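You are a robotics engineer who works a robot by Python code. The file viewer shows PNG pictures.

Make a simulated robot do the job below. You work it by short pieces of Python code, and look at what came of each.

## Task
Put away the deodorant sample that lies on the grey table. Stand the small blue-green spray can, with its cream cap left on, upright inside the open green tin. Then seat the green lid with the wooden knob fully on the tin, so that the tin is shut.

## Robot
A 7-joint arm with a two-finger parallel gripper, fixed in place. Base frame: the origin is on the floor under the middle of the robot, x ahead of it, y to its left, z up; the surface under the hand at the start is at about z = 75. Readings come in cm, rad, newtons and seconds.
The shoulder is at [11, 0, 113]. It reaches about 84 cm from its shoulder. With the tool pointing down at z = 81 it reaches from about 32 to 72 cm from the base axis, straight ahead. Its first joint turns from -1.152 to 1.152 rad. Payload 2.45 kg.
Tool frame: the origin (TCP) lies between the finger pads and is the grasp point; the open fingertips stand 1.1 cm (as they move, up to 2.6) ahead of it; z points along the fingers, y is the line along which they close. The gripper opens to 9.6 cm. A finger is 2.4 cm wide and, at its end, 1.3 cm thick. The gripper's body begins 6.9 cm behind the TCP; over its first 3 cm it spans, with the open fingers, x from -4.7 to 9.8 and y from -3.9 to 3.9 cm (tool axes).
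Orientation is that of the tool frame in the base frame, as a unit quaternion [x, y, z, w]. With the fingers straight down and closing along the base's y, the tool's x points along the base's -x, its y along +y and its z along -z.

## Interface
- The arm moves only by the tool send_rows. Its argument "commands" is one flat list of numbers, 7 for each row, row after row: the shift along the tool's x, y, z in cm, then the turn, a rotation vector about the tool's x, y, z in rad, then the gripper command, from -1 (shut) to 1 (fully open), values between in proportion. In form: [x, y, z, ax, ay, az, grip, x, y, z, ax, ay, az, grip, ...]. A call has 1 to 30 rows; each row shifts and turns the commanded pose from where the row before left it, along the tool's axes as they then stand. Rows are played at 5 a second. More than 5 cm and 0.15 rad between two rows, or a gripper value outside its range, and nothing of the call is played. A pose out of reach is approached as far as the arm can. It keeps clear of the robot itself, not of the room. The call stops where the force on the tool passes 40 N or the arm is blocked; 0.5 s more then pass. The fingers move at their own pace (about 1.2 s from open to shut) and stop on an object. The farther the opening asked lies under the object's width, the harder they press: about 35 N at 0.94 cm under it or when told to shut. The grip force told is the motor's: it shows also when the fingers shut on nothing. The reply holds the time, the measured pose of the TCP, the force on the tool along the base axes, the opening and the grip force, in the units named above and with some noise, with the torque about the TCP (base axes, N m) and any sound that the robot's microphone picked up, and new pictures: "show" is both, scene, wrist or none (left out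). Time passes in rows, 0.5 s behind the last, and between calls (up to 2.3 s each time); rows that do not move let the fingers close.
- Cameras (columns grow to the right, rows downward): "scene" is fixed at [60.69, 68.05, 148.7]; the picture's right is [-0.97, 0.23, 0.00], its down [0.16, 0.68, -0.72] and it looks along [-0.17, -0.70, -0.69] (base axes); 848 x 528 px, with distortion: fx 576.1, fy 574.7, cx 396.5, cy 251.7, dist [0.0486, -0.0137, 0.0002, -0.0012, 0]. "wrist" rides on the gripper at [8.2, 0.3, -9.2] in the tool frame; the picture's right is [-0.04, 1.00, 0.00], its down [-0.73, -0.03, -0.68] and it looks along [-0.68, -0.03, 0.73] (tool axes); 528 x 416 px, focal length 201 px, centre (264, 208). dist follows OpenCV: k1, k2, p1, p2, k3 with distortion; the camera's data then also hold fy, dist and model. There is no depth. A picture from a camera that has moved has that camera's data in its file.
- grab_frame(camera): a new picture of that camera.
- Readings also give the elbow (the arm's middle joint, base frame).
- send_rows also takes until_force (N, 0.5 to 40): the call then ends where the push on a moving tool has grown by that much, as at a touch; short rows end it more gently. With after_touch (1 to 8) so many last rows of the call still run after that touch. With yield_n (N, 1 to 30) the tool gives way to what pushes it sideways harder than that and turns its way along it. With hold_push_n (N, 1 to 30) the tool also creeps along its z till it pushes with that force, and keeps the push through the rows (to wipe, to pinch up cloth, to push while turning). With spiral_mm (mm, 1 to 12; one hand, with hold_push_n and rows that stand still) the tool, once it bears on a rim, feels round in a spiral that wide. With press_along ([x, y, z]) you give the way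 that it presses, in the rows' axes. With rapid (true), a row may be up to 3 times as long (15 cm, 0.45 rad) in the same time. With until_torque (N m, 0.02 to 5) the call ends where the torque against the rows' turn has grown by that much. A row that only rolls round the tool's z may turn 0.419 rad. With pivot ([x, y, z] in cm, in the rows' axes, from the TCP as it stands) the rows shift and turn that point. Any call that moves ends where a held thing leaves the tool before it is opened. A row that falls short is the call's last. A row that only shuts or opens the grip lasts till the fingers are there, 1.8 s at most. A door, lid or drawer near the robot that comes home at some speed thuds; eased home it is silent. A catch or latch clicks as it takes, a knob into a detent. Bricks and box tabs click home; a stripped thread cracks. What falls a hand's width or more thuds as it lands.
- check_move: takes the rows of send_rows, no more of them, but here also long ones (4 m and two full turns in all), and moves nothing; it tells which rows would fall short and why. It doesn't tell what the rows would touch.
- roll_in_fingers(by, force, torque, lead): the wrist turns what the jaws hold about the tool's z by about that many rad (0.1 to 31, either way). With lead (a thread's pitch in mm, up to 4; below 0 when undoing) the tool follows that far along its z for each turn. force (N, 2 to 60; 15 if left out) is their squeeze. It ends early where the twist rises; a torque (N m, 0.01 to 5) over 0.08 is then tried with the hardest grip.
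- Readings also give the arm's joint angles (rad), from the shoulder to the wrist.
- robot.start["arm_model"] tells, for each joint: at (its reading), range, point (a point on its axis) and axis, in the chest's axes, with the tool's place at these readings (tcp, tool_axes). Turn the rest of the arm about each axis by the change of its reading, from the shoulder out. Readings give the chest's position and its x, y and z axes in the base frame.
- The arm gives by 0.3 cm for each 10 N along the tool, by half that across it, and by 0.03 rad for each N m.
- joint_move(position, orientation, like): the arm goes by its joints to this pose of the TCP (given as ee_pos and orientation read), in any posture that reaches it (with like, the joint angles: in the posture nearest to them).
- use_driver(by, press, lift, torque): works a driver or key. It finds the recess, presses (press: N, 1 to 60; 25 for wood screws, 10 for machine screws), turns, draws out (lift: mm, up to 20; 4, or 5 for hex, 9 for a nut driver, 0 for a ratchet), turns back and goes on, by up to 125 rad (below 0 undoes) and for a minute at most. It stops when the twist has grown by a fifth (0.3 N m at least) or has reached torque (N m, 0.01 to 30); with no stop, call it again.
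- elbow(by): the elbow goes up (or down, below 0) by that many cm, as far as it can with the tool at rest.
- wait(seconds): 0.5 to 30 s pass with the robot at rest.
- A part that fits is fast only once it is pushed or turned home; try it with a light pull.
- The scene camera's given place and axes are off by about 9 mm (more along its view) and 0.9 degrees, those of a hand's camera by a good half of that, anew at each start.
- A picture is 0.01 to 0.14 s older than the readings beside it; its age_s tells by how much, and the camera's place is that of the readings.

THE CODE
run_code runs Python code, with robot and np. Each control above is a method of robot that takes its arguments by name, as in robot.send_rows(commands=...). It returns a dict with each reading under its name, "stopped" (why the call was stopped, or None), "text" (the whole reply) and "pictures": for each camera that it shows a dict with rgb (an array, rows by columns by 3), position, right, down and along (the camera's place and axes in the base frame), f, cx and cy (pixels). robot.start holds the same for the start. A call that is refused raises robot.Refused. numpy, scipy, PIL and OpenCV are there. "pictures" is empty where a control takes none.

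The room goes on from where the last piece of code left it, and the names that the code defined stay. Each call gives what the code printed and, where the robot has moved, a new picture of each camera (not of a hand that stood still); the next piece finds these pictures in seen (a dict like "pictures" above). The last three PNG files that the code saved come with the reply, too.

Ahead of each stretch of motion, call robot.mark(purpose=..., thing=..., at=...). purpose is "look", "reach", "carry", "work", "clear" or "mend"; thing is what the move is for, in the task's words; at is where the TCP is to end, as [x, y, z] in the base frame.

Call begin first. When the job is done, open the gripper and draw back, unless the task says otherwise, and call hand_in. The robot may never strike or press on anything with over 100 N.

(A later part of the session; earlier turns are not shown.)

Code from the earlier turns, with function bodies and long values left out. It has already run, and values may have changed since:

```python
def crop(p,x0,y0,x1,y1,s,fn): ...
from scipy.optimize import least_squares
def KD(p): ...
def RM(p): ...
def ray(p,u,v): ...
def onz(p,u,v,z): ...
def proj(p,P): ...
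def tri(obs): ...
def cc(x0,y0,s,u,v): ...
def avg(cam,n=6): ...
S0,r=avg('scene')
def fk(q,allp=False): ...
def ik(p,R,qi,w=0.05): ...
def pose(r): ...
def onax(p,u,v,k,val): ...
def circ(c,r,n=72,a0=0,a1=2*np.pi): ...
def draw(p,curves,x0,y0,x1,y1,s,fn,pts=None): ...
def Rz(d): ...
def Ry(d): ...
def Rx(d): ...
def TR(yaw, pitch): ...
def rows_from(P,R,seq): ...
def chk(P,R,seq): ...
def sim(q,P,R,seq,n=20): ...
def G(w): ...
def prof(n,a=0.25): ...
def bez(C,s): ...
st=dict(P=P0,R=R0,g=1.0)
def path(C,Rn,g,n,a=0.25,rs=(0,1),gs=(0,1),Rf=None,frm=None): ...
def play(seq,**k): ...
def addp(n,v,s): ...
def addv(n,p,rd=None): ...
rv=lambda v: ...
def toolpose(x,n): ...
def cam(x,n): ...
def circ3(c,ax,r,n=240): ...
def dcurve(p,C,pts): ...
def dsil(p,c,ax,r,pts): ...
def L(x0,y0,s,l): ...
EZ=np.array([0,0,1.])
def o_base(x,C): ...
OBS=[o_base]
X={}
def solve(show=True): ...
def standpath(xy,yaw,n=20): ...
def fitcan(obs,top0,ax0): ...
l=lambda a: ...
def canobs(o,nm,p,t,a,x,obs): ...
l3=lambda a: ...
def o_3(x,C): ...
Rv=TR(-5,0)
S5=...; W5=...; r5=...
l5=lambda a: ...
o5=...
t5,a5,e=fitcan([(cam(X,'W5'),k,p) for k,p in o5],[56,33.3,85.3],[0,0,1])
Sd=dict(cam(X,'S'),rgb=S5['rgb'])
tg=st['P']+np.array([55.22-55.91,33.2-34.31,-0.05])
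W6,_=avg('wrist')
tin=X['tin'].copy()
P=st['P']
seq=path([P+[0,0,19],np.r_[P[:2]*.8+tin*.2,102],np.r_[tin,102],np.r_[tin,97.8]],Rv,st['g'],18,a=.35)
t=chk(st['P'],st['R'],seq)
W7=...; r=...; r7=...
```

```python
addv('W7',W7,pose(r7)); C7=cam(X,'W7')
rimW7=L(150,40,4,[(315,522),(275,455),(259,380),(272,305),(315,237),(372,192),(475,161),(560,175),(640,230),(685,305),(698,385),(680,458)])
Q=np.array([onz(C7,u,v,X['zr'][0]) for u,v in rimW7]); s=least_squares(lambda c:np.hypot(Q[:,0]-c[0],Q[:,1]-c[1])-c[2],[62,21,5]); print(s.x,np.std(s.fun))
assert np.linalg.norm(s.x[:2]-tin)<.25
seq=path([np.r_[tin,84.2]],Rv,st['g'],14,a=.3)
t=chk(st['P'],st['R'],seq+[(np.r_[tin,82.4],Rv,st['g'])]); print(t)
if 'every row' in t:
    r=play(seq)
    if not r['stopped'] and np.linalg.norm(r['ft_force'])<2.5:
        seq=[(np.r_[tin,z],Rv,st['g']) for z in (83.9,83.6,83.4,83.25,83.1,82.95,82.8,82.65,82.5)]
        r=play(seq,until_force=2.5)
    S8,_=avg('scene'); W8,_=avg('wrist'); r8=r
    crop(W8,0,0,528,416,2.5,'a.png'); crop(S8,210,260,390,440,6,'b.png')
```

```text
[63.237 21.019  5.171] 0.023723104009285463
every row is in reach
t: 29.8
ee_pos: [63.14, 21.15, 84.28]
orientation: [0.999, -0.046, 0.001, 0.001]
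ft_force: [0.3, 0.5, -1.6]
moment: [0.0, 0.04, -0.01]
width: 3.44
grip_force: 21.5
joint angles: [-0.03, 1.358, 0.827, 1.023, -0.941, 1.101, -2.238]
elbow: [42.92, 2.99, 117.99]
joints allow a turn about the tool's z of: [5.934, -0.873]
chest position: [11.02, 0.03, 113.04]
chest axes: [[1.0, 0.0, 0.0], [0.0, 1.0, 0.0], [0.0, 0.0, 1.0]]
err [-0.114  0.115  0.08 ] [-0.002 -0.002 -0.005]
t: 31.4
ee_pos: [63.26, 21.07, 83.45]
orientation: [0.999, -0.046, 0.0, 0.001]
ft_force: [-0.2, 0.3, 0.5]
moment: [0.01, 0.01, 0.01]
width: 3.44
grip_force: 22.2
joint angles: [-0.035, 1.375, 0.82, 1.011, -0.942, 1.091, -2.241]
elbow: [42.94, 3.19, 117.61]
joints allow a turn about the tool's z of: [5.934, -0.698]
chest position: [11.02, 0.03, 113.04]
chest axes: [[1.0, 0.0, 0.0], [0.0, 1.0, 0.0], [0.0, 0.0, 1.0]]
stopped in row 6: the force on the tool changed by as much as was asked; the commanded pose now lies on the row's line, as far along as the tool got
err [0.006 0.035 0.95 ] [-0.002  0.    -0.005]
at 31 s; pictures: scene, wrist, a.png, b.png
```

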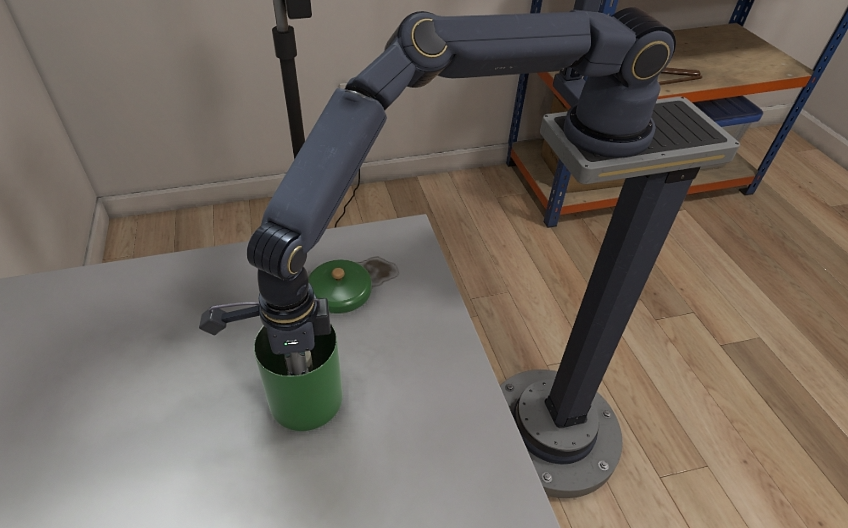

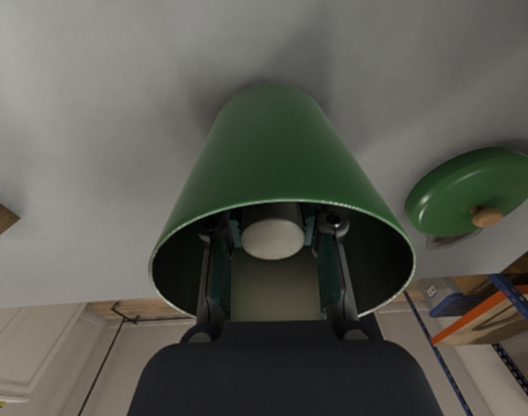

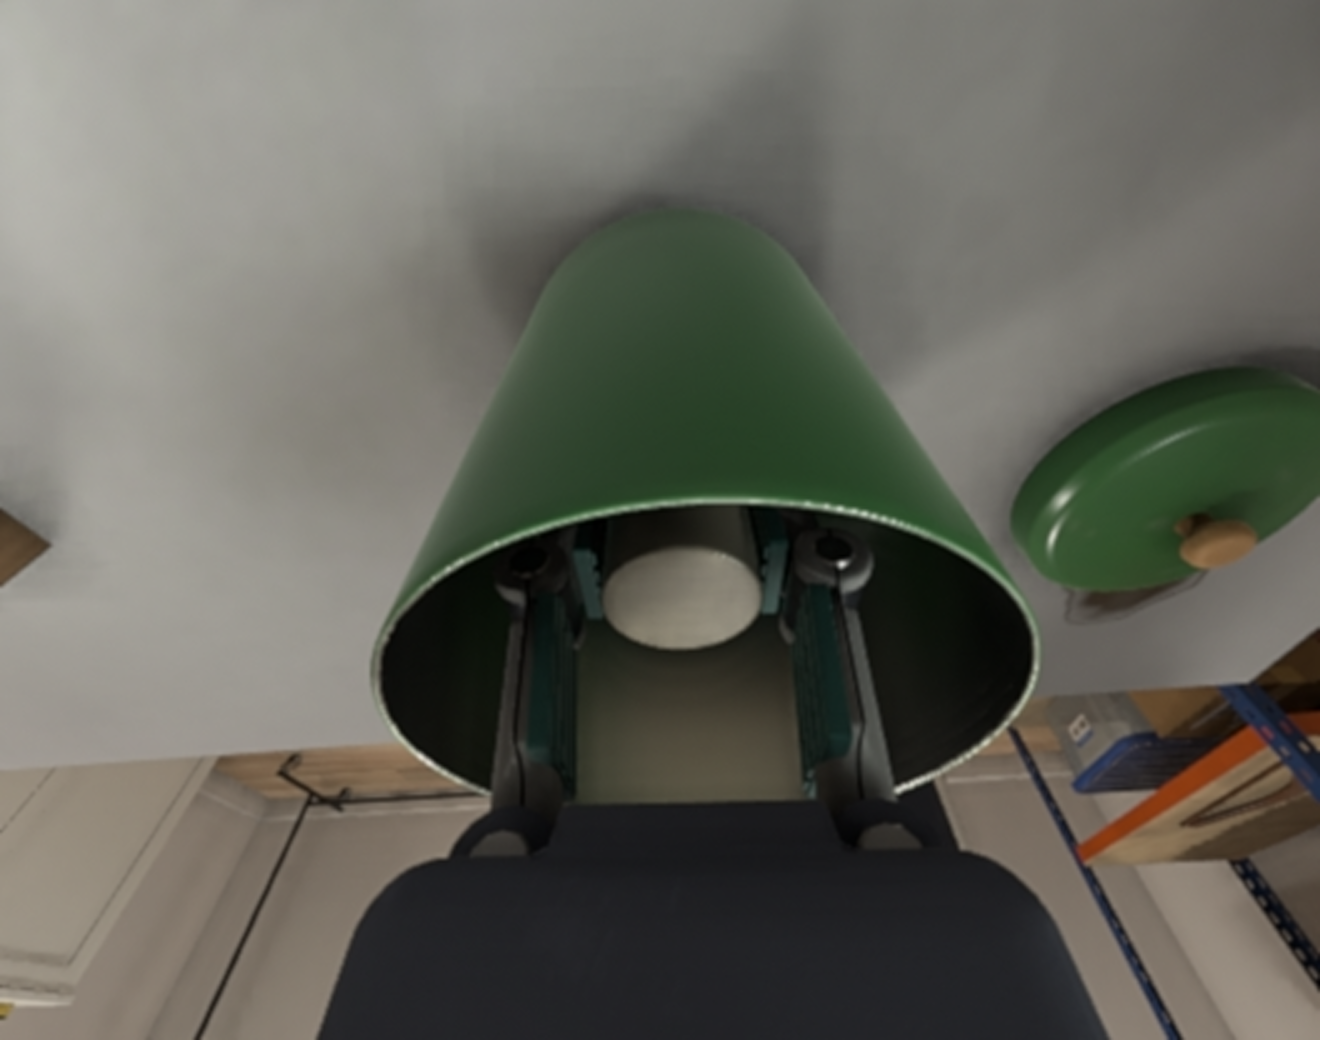

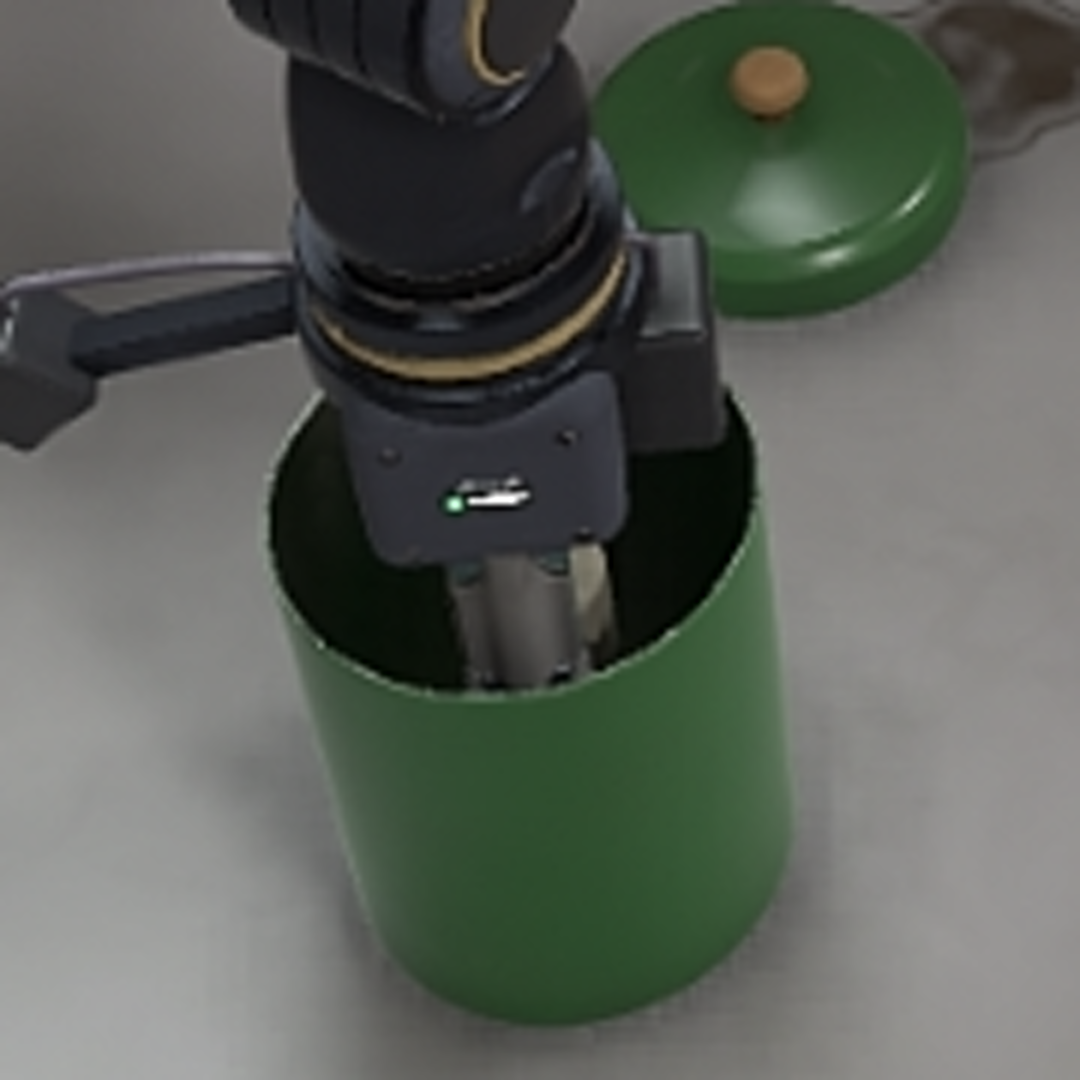

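```python
st['P']=np.r_[tin,83.4]; st['R']=Rv
addv('W8',W8,pose(r8))
crop(W8,398,135,528,255,8,'a.png'); crop(W7,350,90,450,190,10,'b.png'); crop(S0,298,250,382,320,12,'c.png')
```

```text
at 31 s; pictures: a.png, b.png, c.png
```

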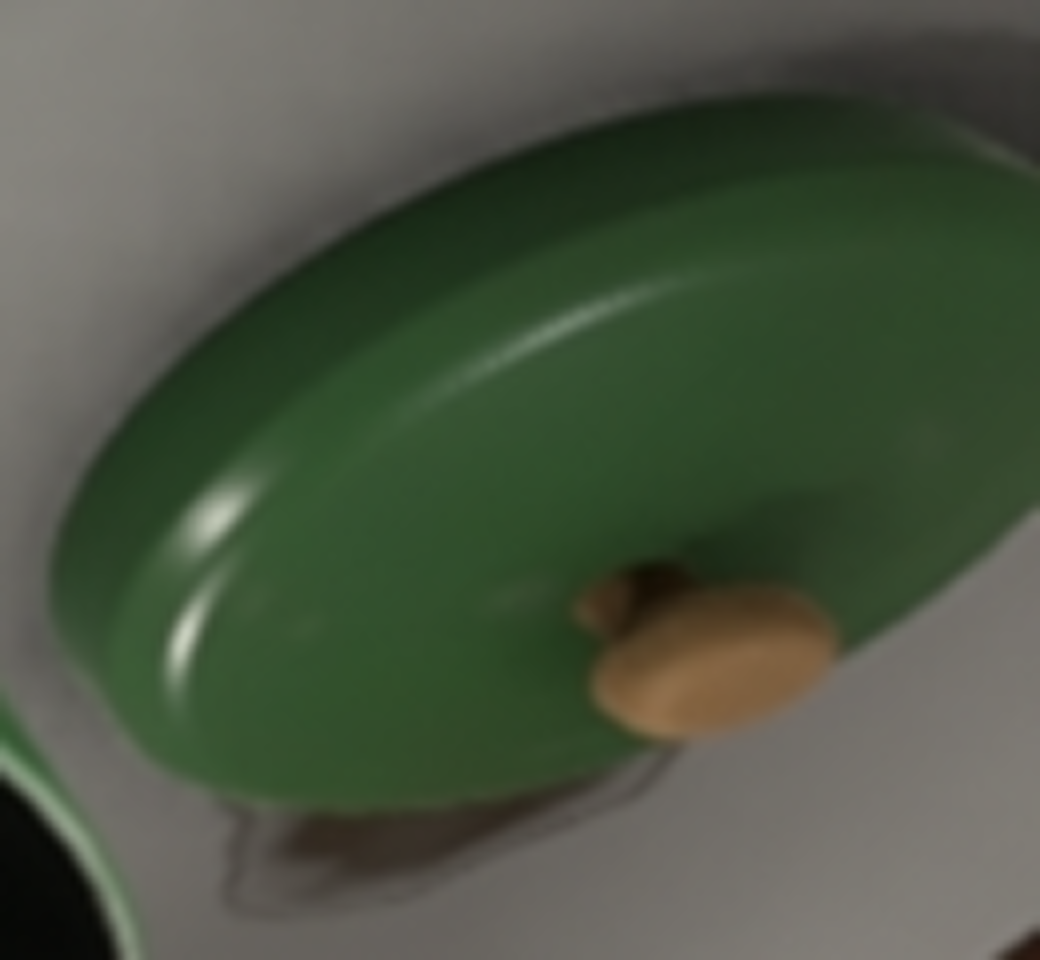

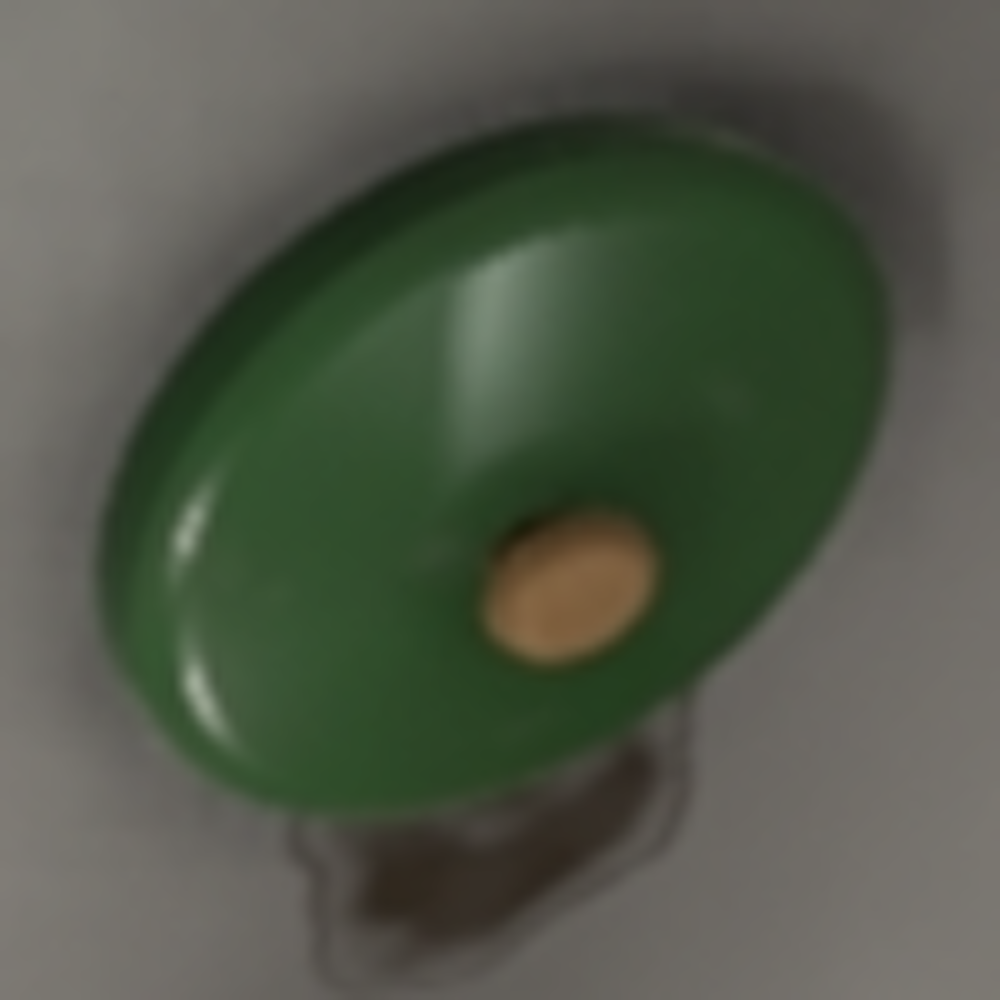

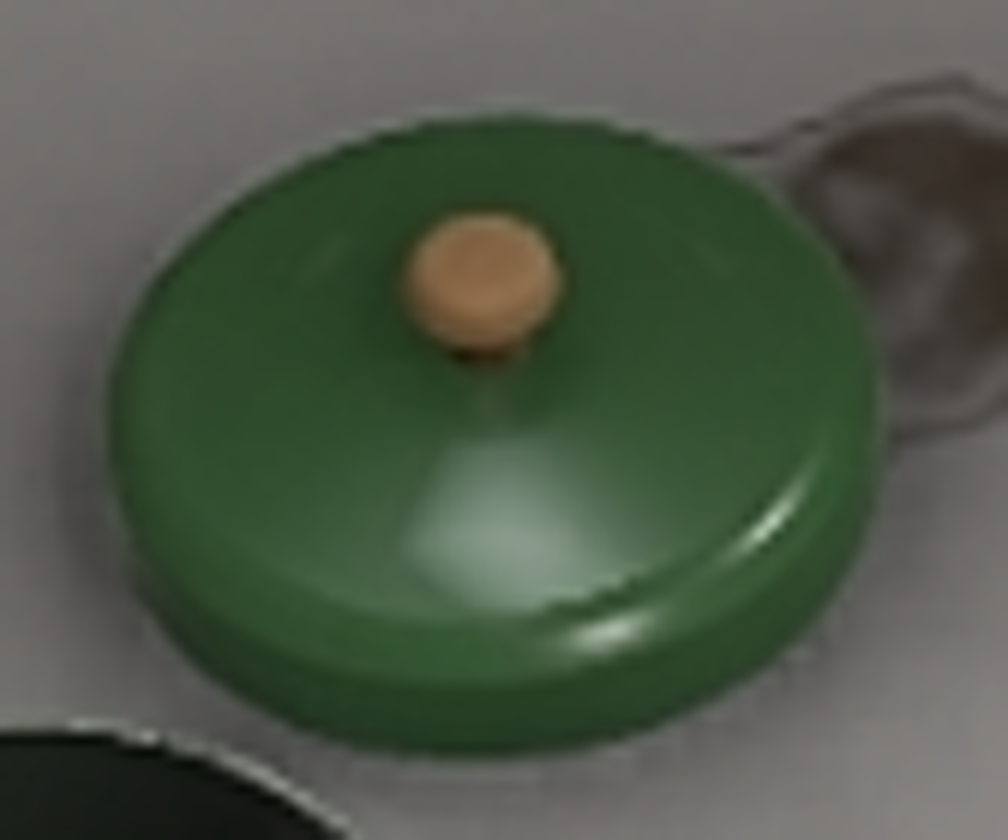

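```python
addp('lid',[55.2,1],3);addp('rl',5.45,.5);addp('zk',79.4,2);addp('zs',76.5,1)
rimW8=L(0,0,2.5,[(480,790),(420,755),(385,710),(375,670),(390,622),(440,575),(520,534),(620,508),(720,500),(810,504),(900,523),(970,558),(1020,605),(1037,655),(1018,710),(970,754),(910,788)])
a8=lambda a:L(398,135,8,a); a7=lambda a:L(350,90,10,a); aS=lambda a:L(298,250,12,a)
def o_lid(x,C):
    zt=x['zt'][0]; o={}
    rim=circ3([*x['tin'],x['zr'][0]],EZ,x['rt'][0]); o['rim7']=dcurve(C['W7'],rim,rimW7); o['rim8']=dcurve(C['W8'],rim,rimW8)*.7
    b=circ3([*x['lid'],zt],EZ,x['rl'][0]); s=circ3([*x['lid'],x['zs'][0]],EZ,x['rl'][0])
    o['l8']=dcurve(C['W8'],b,a8([(50,580),(80,480),(170,372),(300,265),(450,178),(620,115),(780,92),(860,100)]))
    o['l7']=dcurve(C['W7'],b,a7([(96,570),(120,460),(190,345),(290,243),(420,160),(540,120),(630,114)]))
    o['lS']=dcurve(C['S'],b,aS([(145,605),(220,685),(340,742),(480,762),(620,742),(750,680),(840,585)]))
    o['s8']=dcurve(C['W8'],s,a8([(110,640),(400,335),(650,205),(880,165)]))*.3
    o['sS']=dcurve(C['S'],s,aS([(300,655),(480,688),(700,640)]))*.3
    k=[*x['lid'],x['zk'][0]]
    o['knob']=np.r_[proj(C['W8'],k)[0]-a8([(715,661)])[0],proj(C['W7'],k)[0]-a7([(570,587)])[0],proj(C['S'],k)[0]-aS([(483,281)])[0],proj(C['W0'],k)[0]-cc(210,80,5,201,289)]
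    o['box78']=np.r_[proj(C['W8'],[*x['boxc'],zt])[0]-cc(0,0,2.5,51,545)]*.5
    return o
OBS.append(o_lid); solve()
C8=cam(X,'W8'); Sc=cam(X,'S'); k=np.array([*X['lid'],X['zk'][0]])
print('knob dia',(563-403)/12/576*((k-Sc['position'])@Sc['along']))
for z in (77.5,77.8,78.1): print(z,(proj(C8,[*X['lid'],z])[0]-(398,135)+.5)*8)
draw(C8,[circ(k,1.08),circ(k+[0,0,.45],.7),circ(k-[0,0,.45],.7),circ([*X['lid'],77.8],.55),circ([*X['lid'],X['zs'][0]],X['rl'][0]),circ([*X['lid'],X['zt'][0]],X['rl'][0])],398,135,528,255,8,'a.png')
```

```text
wt [ 0.294 -0.408  0.266] +- [0.048 0.023 0.067]
wr [-0.003  0.003  0.006] +- [0.001 0.001 0.002]
stt [ 0.617 -0.038  0.108] +- [0.204 0.155 0.189]
sr [ 0.006  0.003 -0.002] +- [0.002 0.002 0.002]
zt [74.973] +- [0.076]
tin [63.23 21.  ] +- [0.046 0.041]
rt [5.2] +- [0.015]
zr [88.398] +- [0.061]
rb [5.201] +- [0.027]
can [61.433 34.425] +- [0.054 0.05 ]
cyaw [0.067] +- [0.004]
rc [1.735] +- [0.01]
s [2.789 3.882 8.264 9.865] +- [0.018 0.022 0.033 0.04 ]
corner [ 35.295 -14.687] +- [0.129 0.158]
boxc [58.572 52.173] +- [0.075 0.101]
edge [-0.] +- [0.2]
tipx [1.153] +- [0.021]
tipz [1.037] +- [0.067]
basez [-3.257] +- [0.068]
dz7 [0.966] +- [0.028]
kn [ 1.298  1.201 -3.649] +- [0.062 0.038 0.072]
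dw [0.064] +- [0.025]
W0t [ 0.016  0.029 -0.02 ] +- [0.062 0.064 0.064]
W0r [-0.    -0.001  0.001] +- [0.002 0.002 0.002]
W1t [-0.001 -0.015 -0.038] +- [0.048 0.045 0.045]
W1r [ 0.     0.001 -0.   ] +- [0.001 0.002 0.002]
W2t [-0.  0.  0.] +- [0.07 0.07 0.07]
W2r [-0.  0. -0.] +- [0.002 0.002 0.002]
W3t [-0.049 -0.069  0.056] +- [0.067 0.046 0.06 ]
W3r [ 0.     0.    -0.001] +- [0.002 0.002 0.002]
c3 [56.59  34.022 85.321] +- [0.058 0.048 0.065]
a3 [ 0.074 -0.014] +- [0.004 0.004]
dz35 [1.529] +- [0.035]
c2 [ 4.553 -0.056  0.938] +- [0.049 0.018 0.077]
a2 [-0.016 -0.127] +- [0.003 0.005]
W5t [ 0. -0. -0.] +- [0.07 0.07 0.07]
W5r [-0.  0.  0.] +- [0.002 0.002 0.002]
W7t [ 0.012 -0.024  0.045] +- [0.045 0.045 0.056]
W7r [ 0. -0. -0.] +- [0.002 0.002 0.002]
W8t [ 0.015  0.085 -0.04 ] +- [0.044 0.042 0.046]
W8r [ 0.    -0.     0.001] +- [0.001 0.002 0.002]
lid [55.142  1.079] +- [0.073 0.084]
rl [5.442] +- [0.047]
zk [78.816] +- [0.088]
zs [76.577] +- [0.127]
{'rimS': 0.31, 'rimW0': 0.48, 'rimW1': 0.21, 'botS': 0.23, 'botW0': 0.24, 'botW1': 0.31, 'rb': 0.19, 'cW0': 0.45, 'cS0': 0.23, 'cW1': 0.17, 'cS1': 0.24, 'cW2': 0.25, 'cS2': 0.25, 'cW3': 0.1, 'cS3': 0.19, 'cW4': 0.3, 'cS4': 0.41, 'cW0s': 0.22, 'silW': 0.4, 'silS': 0.24, 'silW0': 0.14, 'corner': 0.17, 'box': 0.24, 'f96': 0.61, 'f70': 0.49, 'fS': 0.21, 'rimW3': 0.34, 'botW3': 0.28, 'box3': 0.15, 'c3W': 0.44, 'c3S': 0.39, 'c2W': 0.49, 'k35': 0.39, 'k35S': 0.36, 'rim7': 0.3, 'rim8': 0.32, 'l8': 0.25, 'l7': 0.12, 'lS': 0.12, 's8': 0.18, 'sS': 0.12, 'knob': 0.14, 'box78': 0.07}
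knob dia 2.233216479970854
77.5 [629.263 589.242]
77.8 [648.033 605.515]
78.1 [667.219 622.15 ]
at 31 s; pictures: a.png
```

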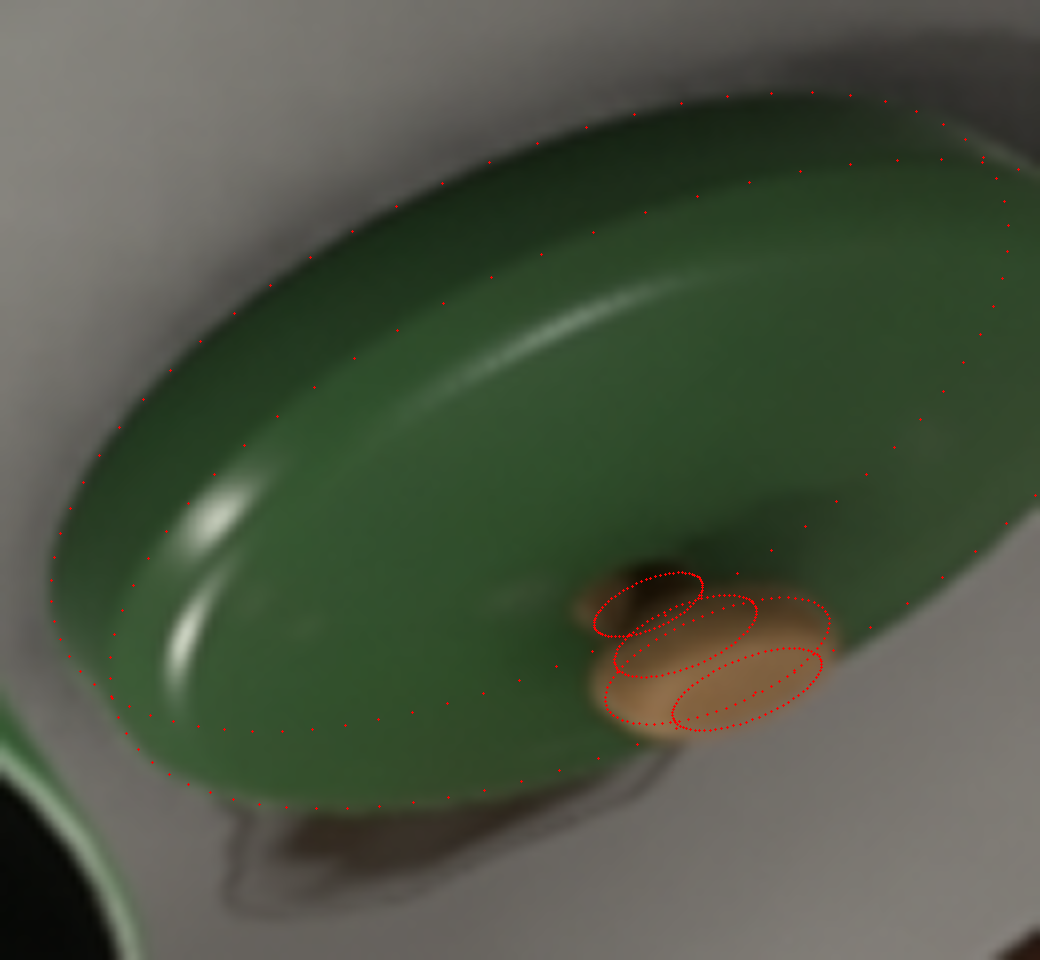

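```python
s0=[(st['P'],Rv,G(4.65))]
seq=s0+[(np.r_[st['P'][:2],83.4+z],Rv,G(4.65)) for z in (.3,.9,1.7,2.7,3.8,5.0,6.5,8.0,9.3,10.1)]
t=chk(st['P'],st['R'],seq); print(t)
if 'every row' in t:
    robot.mark(purpose='clear',thing='small blue-green spray can',at=[float(v) for v in seq[-1][0]])
    r=play(seq)
    S9,_=avg('scene'); W9,_=avg('wrist'); r9=r
    crop(W9,150,40,400,280,4,'a.png'); crop(S9,210,260,390,440,6,'b.png')
```

```text
every row is in reach
t: 34.5
ee_pos: [63.19, 21.14, 93.53]
orientation: [0.999, -0.046, 0.001, 0.001]
ft_force: [0.0, -0.2, -0.9]
moment: [0.0, -0.01, -0.02]
width: 4.68
grip_force: 0.0
joint angles: [-0.003, 1.187, 0.873, 1.056, -0.853, 1.232, -2.258]
elbow: [41.27, 2.23, 123.3]
joints allow a turn about the tool's z of: [5.934, -0.873]
chest position: [11.02, 0.03, 113.04]
chest axes: [[1.0, 0.0, 0.0], [0.0, 1.0, 0.0], [0.0, 0.0, 1.0]]
err [-0.064  0.105  0.03 ] [-0.002 -0.002 -0.005]
at 34 s; pictures: scene, wrist, a.png, b.png
```

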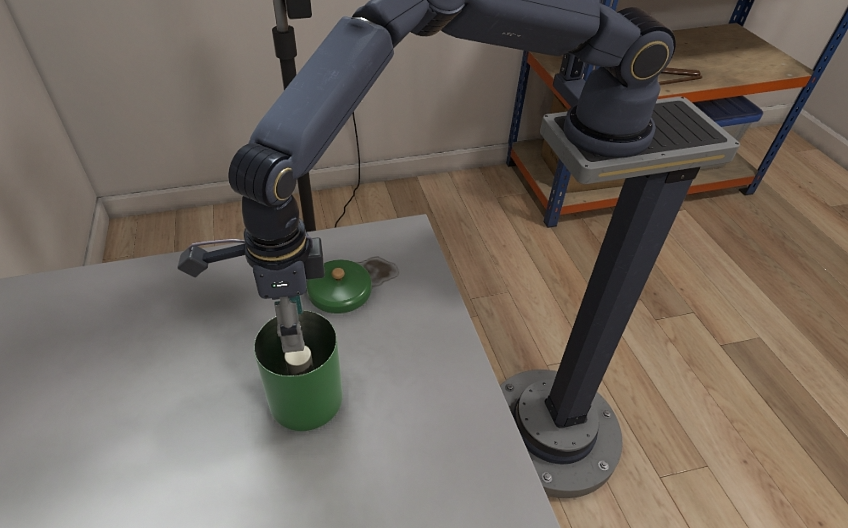

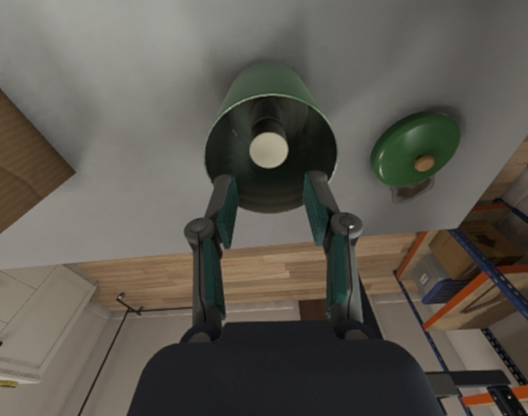

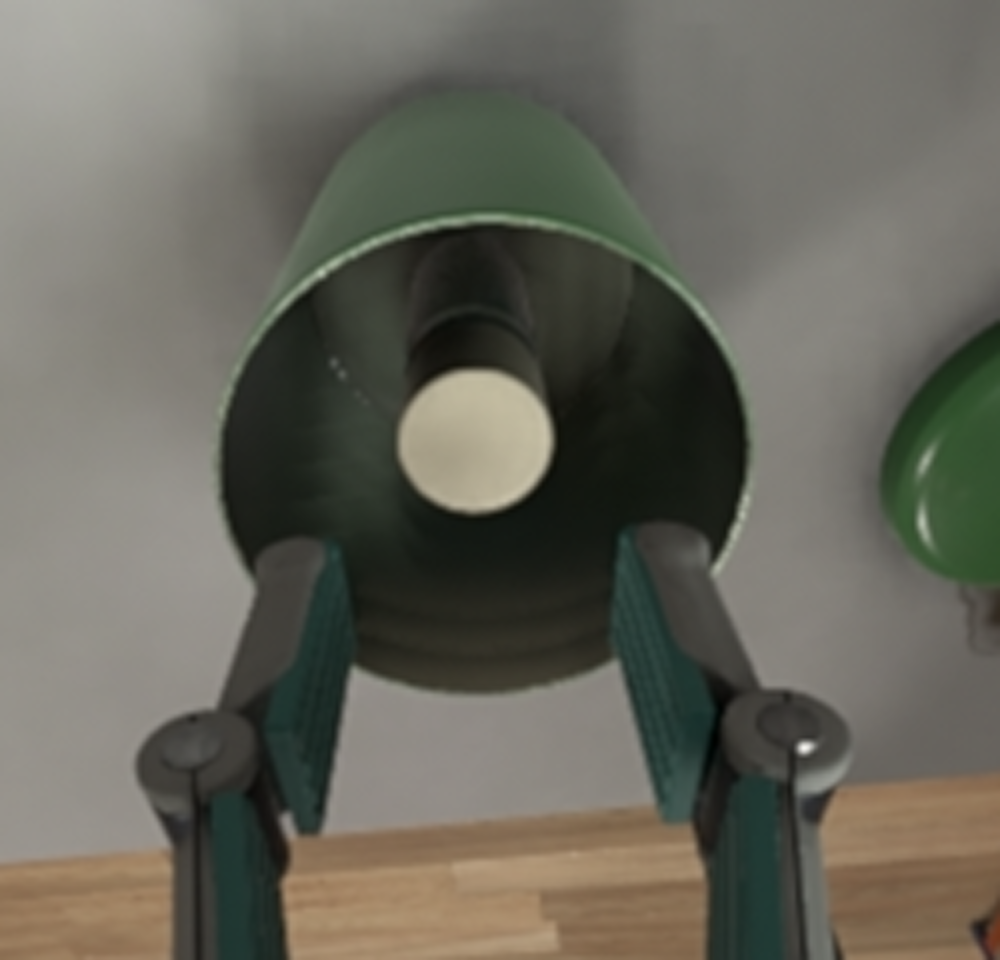

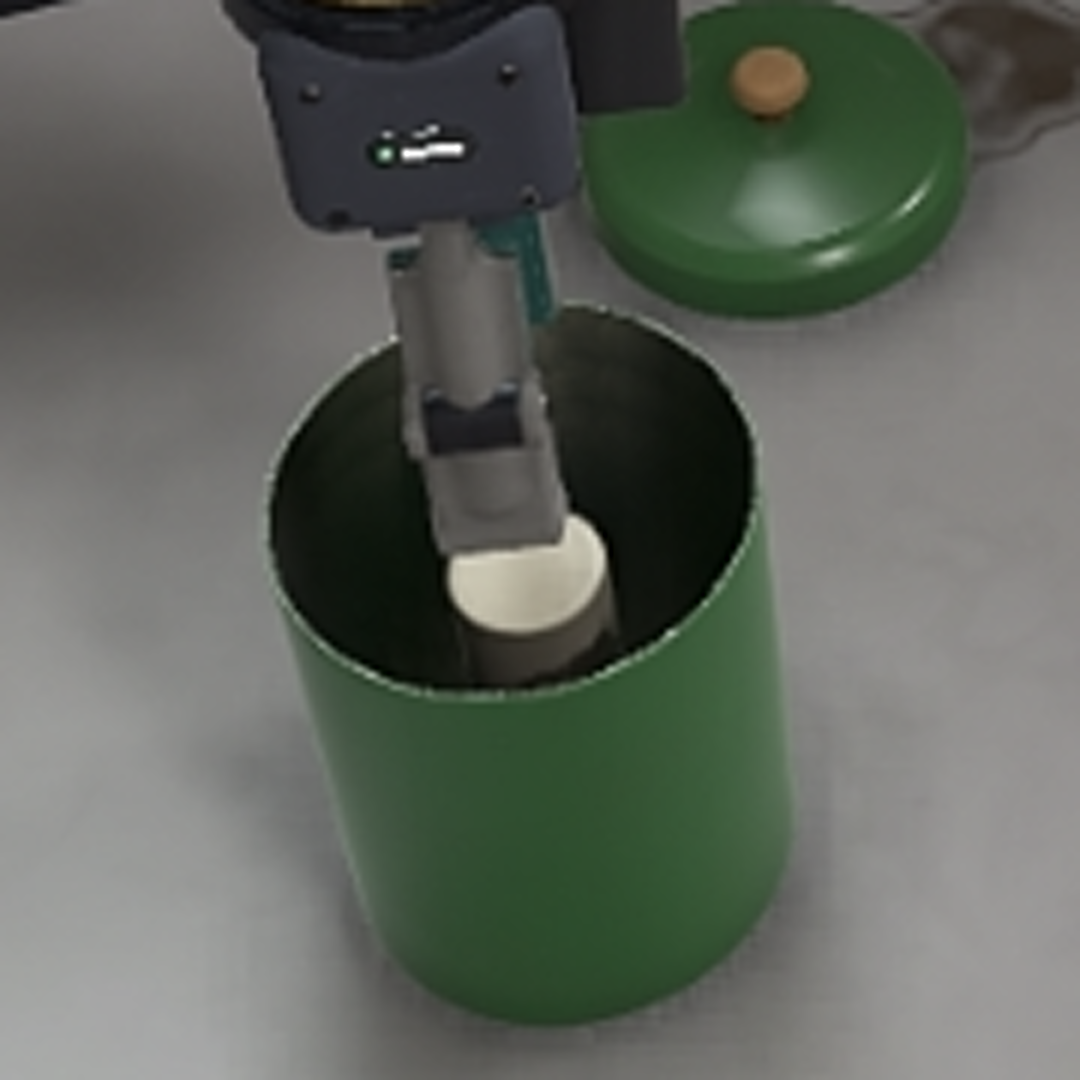

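```python
Rl=TR(-15,0); lid=X['lid'].copy(); P=st['P']
seq=path([np.r_[P[:2]*.5+lid*.5,95.5],np.r_[lid,95],np.r_[lid,90],np.r_[lid,81.6]],Rl,G(4.65),16,a=.3)
print([(round(float(np.linalg.norm(p[:2]-tin)),1),round(float(p[2]-2.6-88.4),1)) for p,_,_ in seq])
t=chk(st['P'],st['R'],seq); print(t)
if 'every row' in t:
    robot.mark(purpose='reach',thing='green lid with the wooden knob',at=[float(lid[0]),float(lid[1]),80.4])
    r=play(seq)
    S10,_=avg('scene'); W10,_=avg('wrist'); r10=r
    addv('W10',W10,pose(r10)); C=cam(X,'W10'); k=np.r_[lid,X['zk']]
    draw(C,[circ(k,1.12),circ([*lid,X['zs'][0]],X['rl'][0]),circ([*lid,X['zt'][0]],X['rl'][0])],180,60,360,240,6,'a.png'); crop(S10,290,210,390,320,9,'b.png')
```

```text
[(0.4, 2.6), (1.6, 2.8), (3.6, 3.1), (6.3, 3.3), (9.6, 3.5), (12.7, 3.3), (15.3, 2.8), (17.5, 1.9), (19.2, 0.7), (20.3, -0.8), (21.1, -2.8), (21.4, -4.9), (21.5, -6.7), (21.5, -8.2), (21.5, -9.1), (21.5, -9.4)]
every row is in reach
t: 38.1
ee_pos: [55.13, 1.2, 81.66]
orientation: [0.992, -0.13, 0.002, -0.002]
ft_force: [-0.7, -0.7, -0.7]
moment: [0.01, -0.03, -0.06]
width: 4.68
grip_force: 0.0
joint angles: [0.469, 1.14, 0.696, 1.702, -1.065, 0.724, -2.084]
elbow: [38.96, -12.06, 124.68]
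joints allow a turn about the tool's z of: [6.283, -1.047]
chest position: [11.02, 0.03, 113.04]
chest axes: [[1.0, 0.0, 0.0], [0.0, 1.0, 0.0], [0.0, 0.0, 1.0]]
err [-0.012  0.121  0.06 ] [ 0.003 -0.004  0.001]
at 38 s; pictures: scene, wrist, a.png, b.png
```

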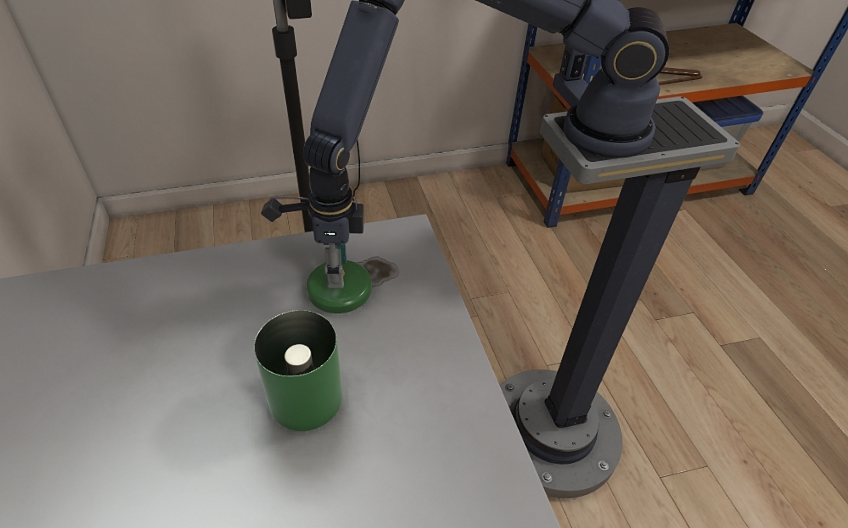

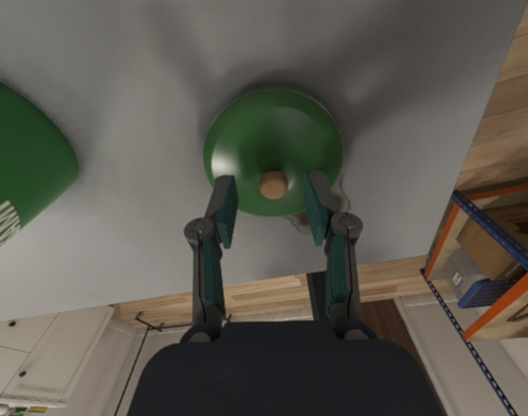

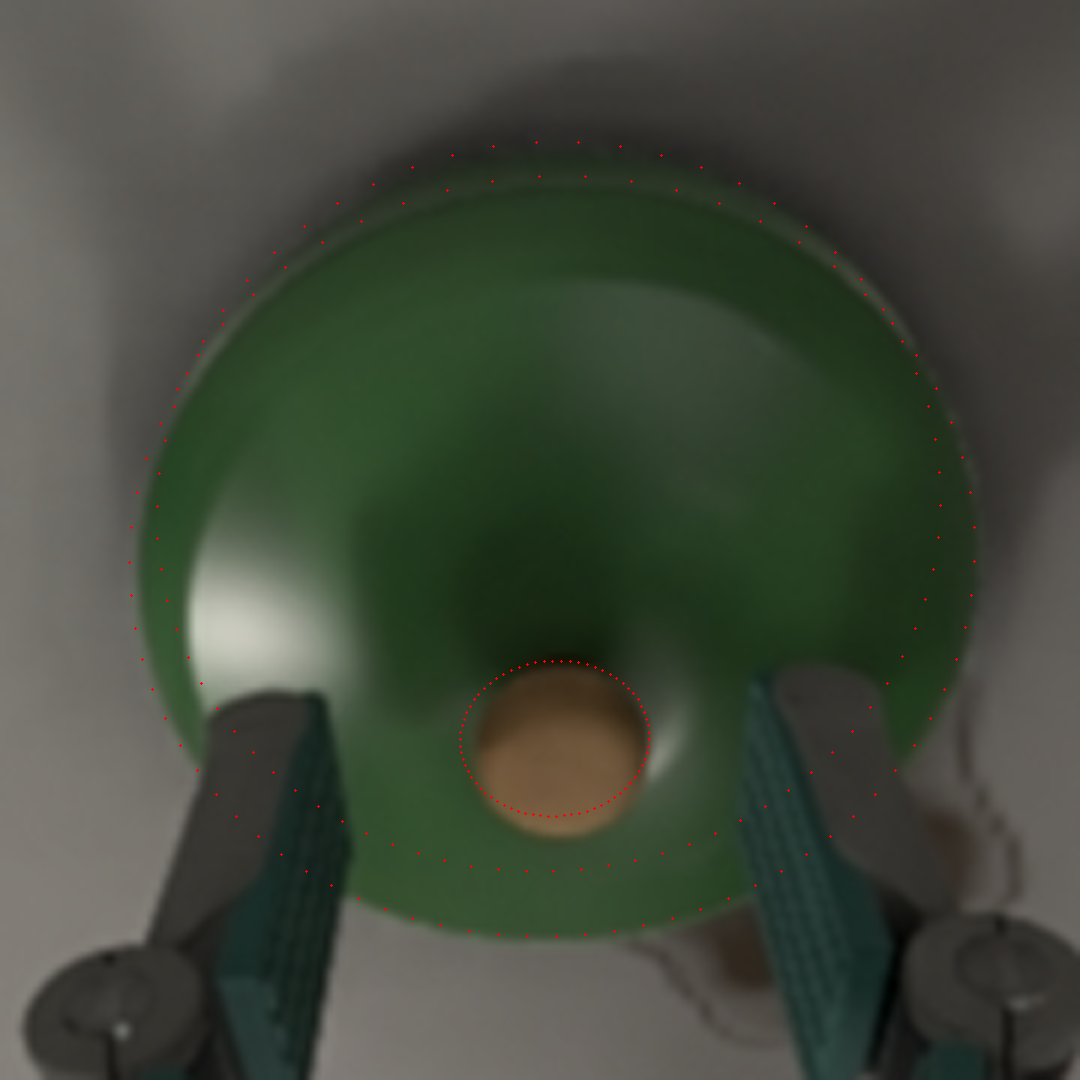

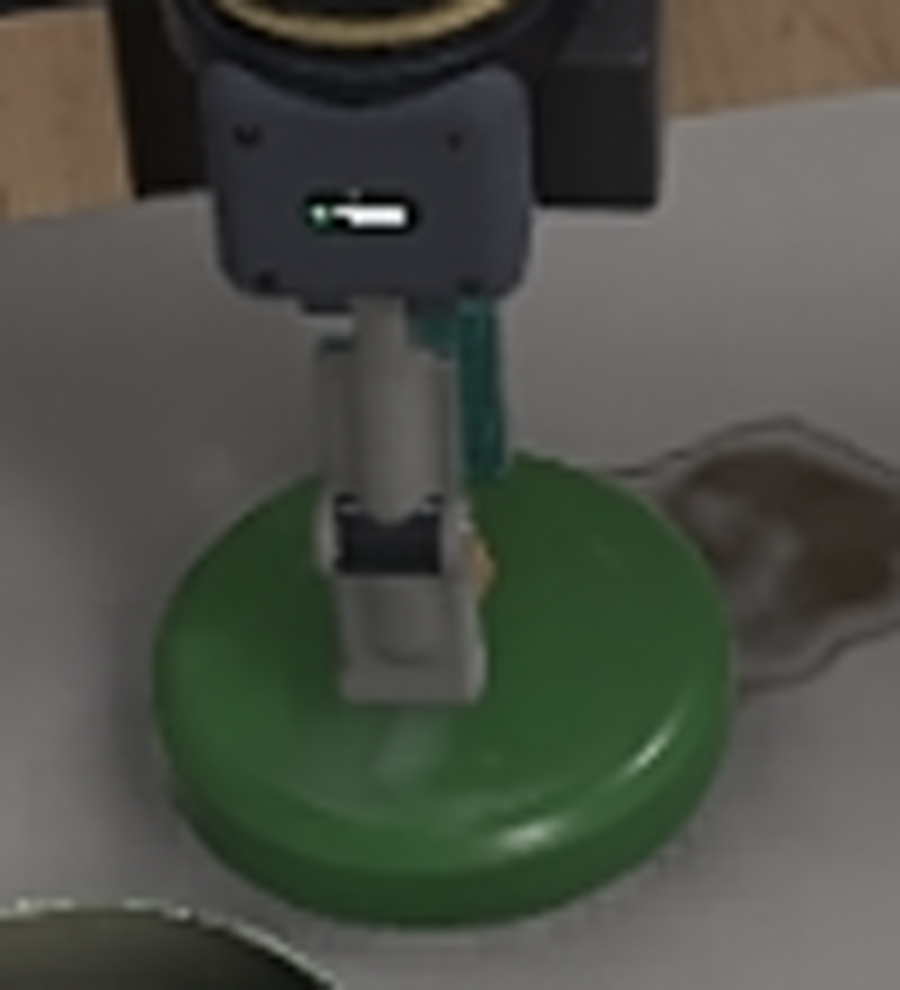

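```python
tg=np.array([55.03,0.94,80.3])
seq=path([tg],Rl,G(3.8),3,a=.5)+[(tg,Rl,-1.0)]
r=play(seq)
S11,_=avg('scene'); W11,_=avg('wrist'); r11=r
addv('W11',W11,pose(r11))
crop(W11,180,60,360,250,6,'a.png'); crop(S11,290,210,390,320,9,'b.png')
```

```text
t: 40.4
ee_pos: [54.88, 1.08, 80.29]
orientation: [0.992, -0.13, 0.001, -0.003]
ft_force: [0.2, 0.7, 0.2]
moment: [-0.01, 0.03, 0.02]
width: 2.04
grip_force: 32.9
joint angles: [0.461, 1.164, 0.674, 1.696, -1.084, 0.7, -2.072]
elbow: [39.2, -12.11, 123.85]
joints allow a turn about the tool's z of: [6.283, -1.047]
chest position: [11.02, 0.03, 113.04]
chest axes: [[1.0, 0.0, 0.0], [0.0, 1.0, 0.0], [0.0, 0.0, 1.0]]
err [-0.15  0.14 -0.01] [ 0.006 -0.003  0.001]
at 40 s; pictures: scene, wrist, a.png, b.png
```

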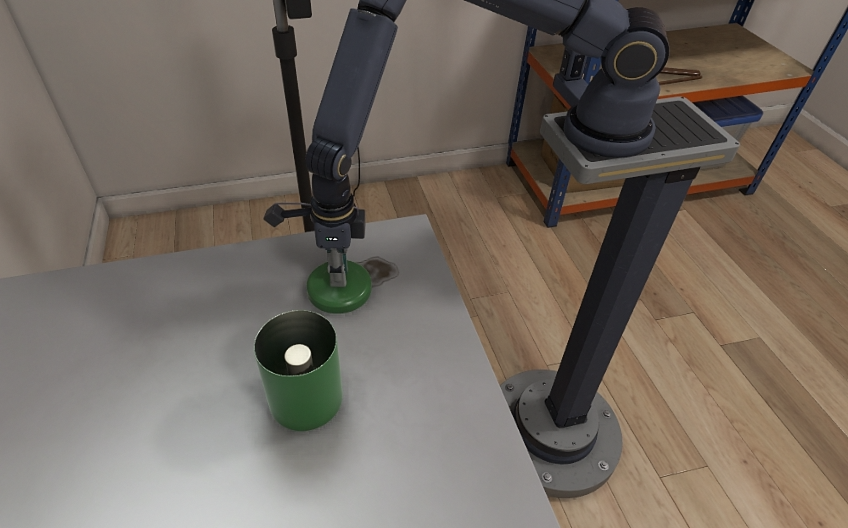

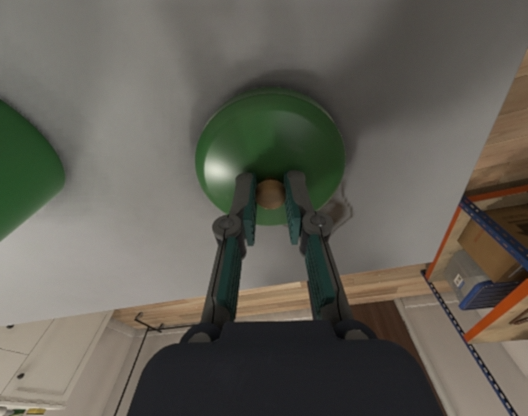

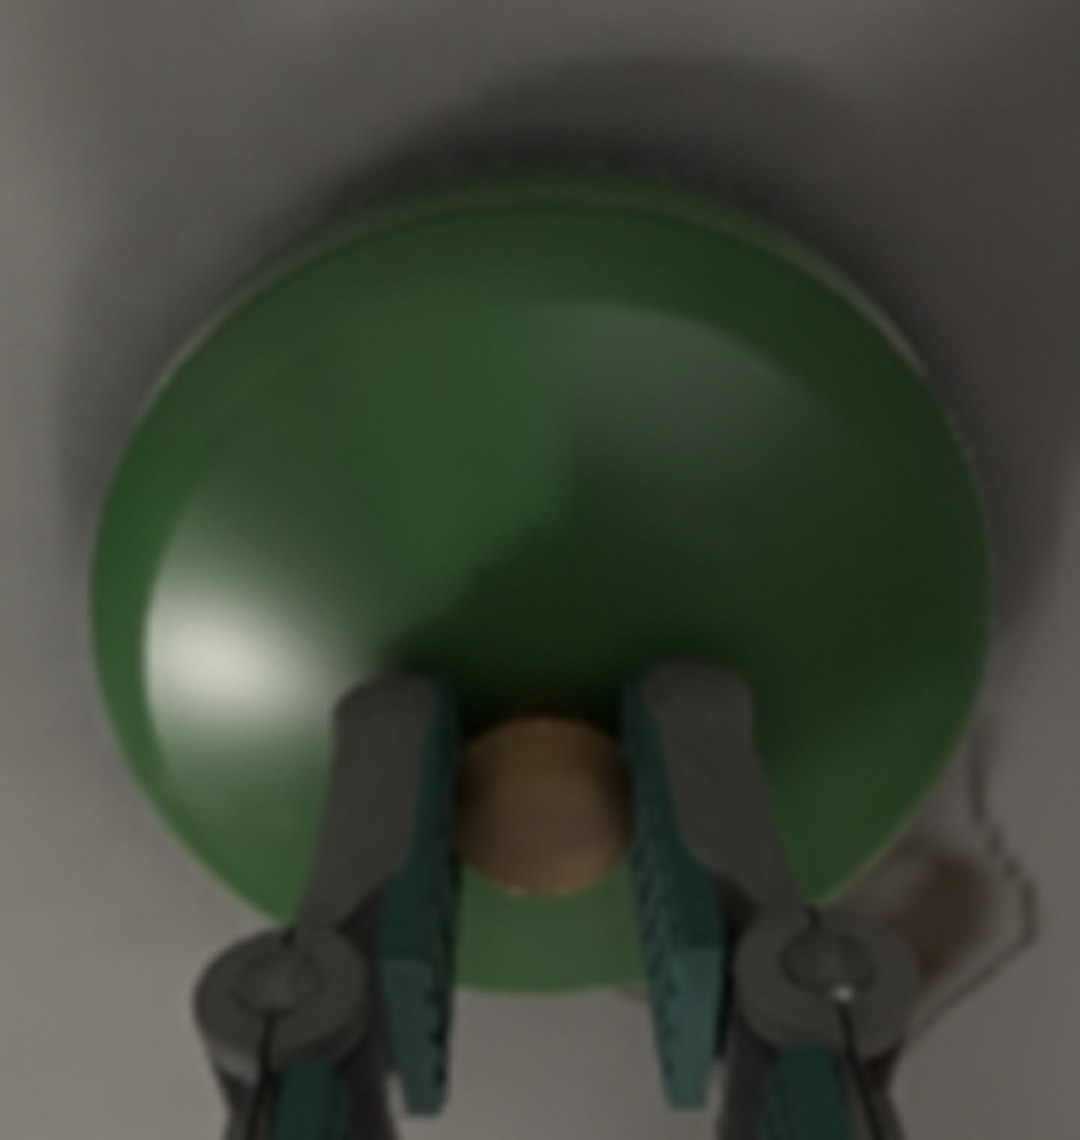

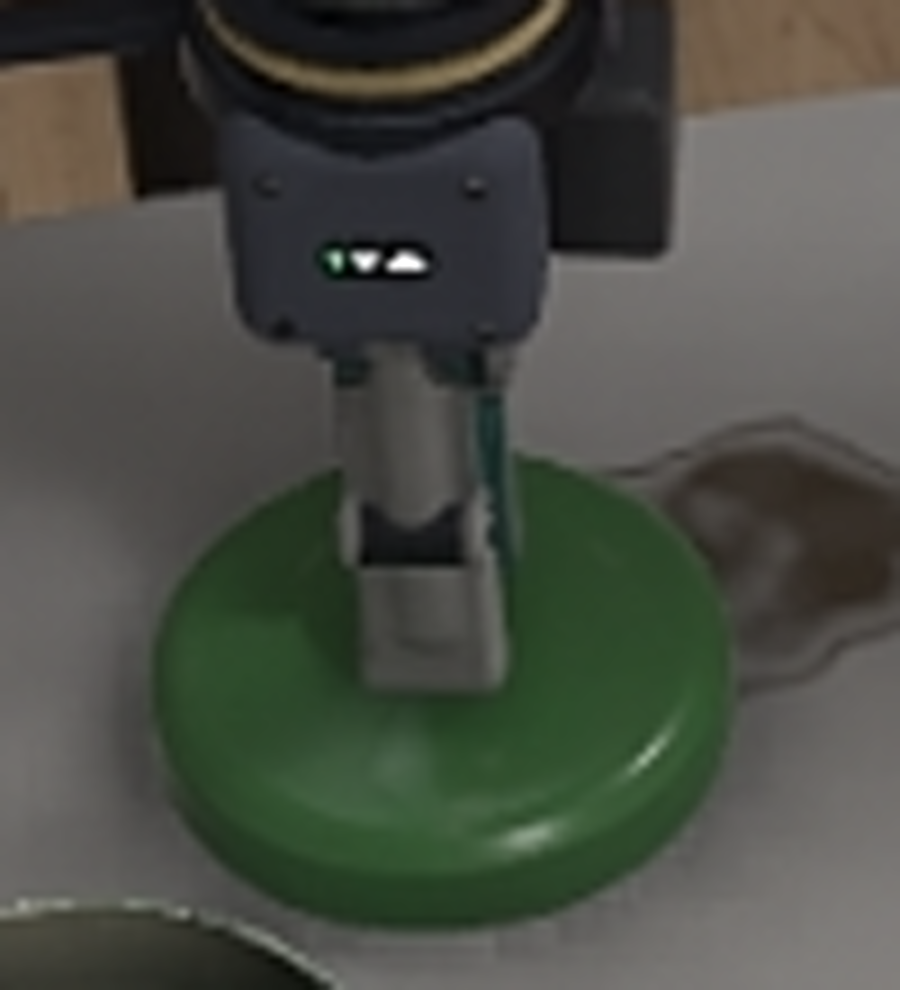

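```python
tin=X['tin'].copy(); P=st['P']; te=tin+[-.05,-.08]
seq=path([P+[0,0,17],np.r_[P[:2]*.75+te*.25,99.5],np.r_[te,100],np.r_[te,94.9]],Rl,-1.0,19,a=.35)
print([(round(float(np.linalg.norm(p[:2]-tin)),1),round(float(p[2]-5.3-88.4),1)) for p,_,_ in seq])
t=chk(st['P'],st['R'],seq); print(t)
if 'every row' in t:
    robot.mark(purpose='carry',thing='green lid with the wooden knob',at=[float(tin[0]),float(tin[1]),93.7])
    r=play(seq)
    S12,_=avg('scene',10); W12,_=avg('wrist',10); r12=r
    addv('W12',W12,pose(r12))
    crop(W12,180,60,360,250,6,'a.png'); crop(S12,235,280,365,440,7,'b.png')
```

```text
[(21.7, -13.0), (21.7, -11.8), (21.6, -9.9), (21.3, -7.5), (20.9, -4.9), (20.0, -2.2), (18.5, 0.2), (16.5, 2.1), (14.2, 3.4), (11.5, 4.2), (8.8, 4.6), (6.1, 4.6), (3.7, 4.2), (2.0, 3.6), (0.9, 2.9), (0.4, 2.2), (0.1, 1.7), (0.1, 1.3), (0.1, 1.2)]
every row is in reach
t: 44.4
ee_pos: [63.04, 21.07, 94.87]
orientation: [0.991, -0.13, 0.001, 0.0]
ft_force: [-0.2, -0.2, -1.2]
moment: [-0.03, -0.03, -0.01]
width: 2.04
grip_force: 34.7
joint angles: [-0.005, 1.152, 0.853, 1.065, -0.815, 1.236, -2.105]
elbow: [41.03, 2.4, 124.31]
joints allow a turn about the tool's z of: [5.76, -1.047]
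chest position: [11.02, 0.03, 113.04]
chest axes: [[1.0, 0.0, 0.0], [0.0, 1.0, 0.0], [0.0, 0.0, 1.0]]
err [-0.14  0.15 -0.03] [-0.    -0.002  0.001]
at 44 s; pictures: scene, wrist, a.png, b.png
```

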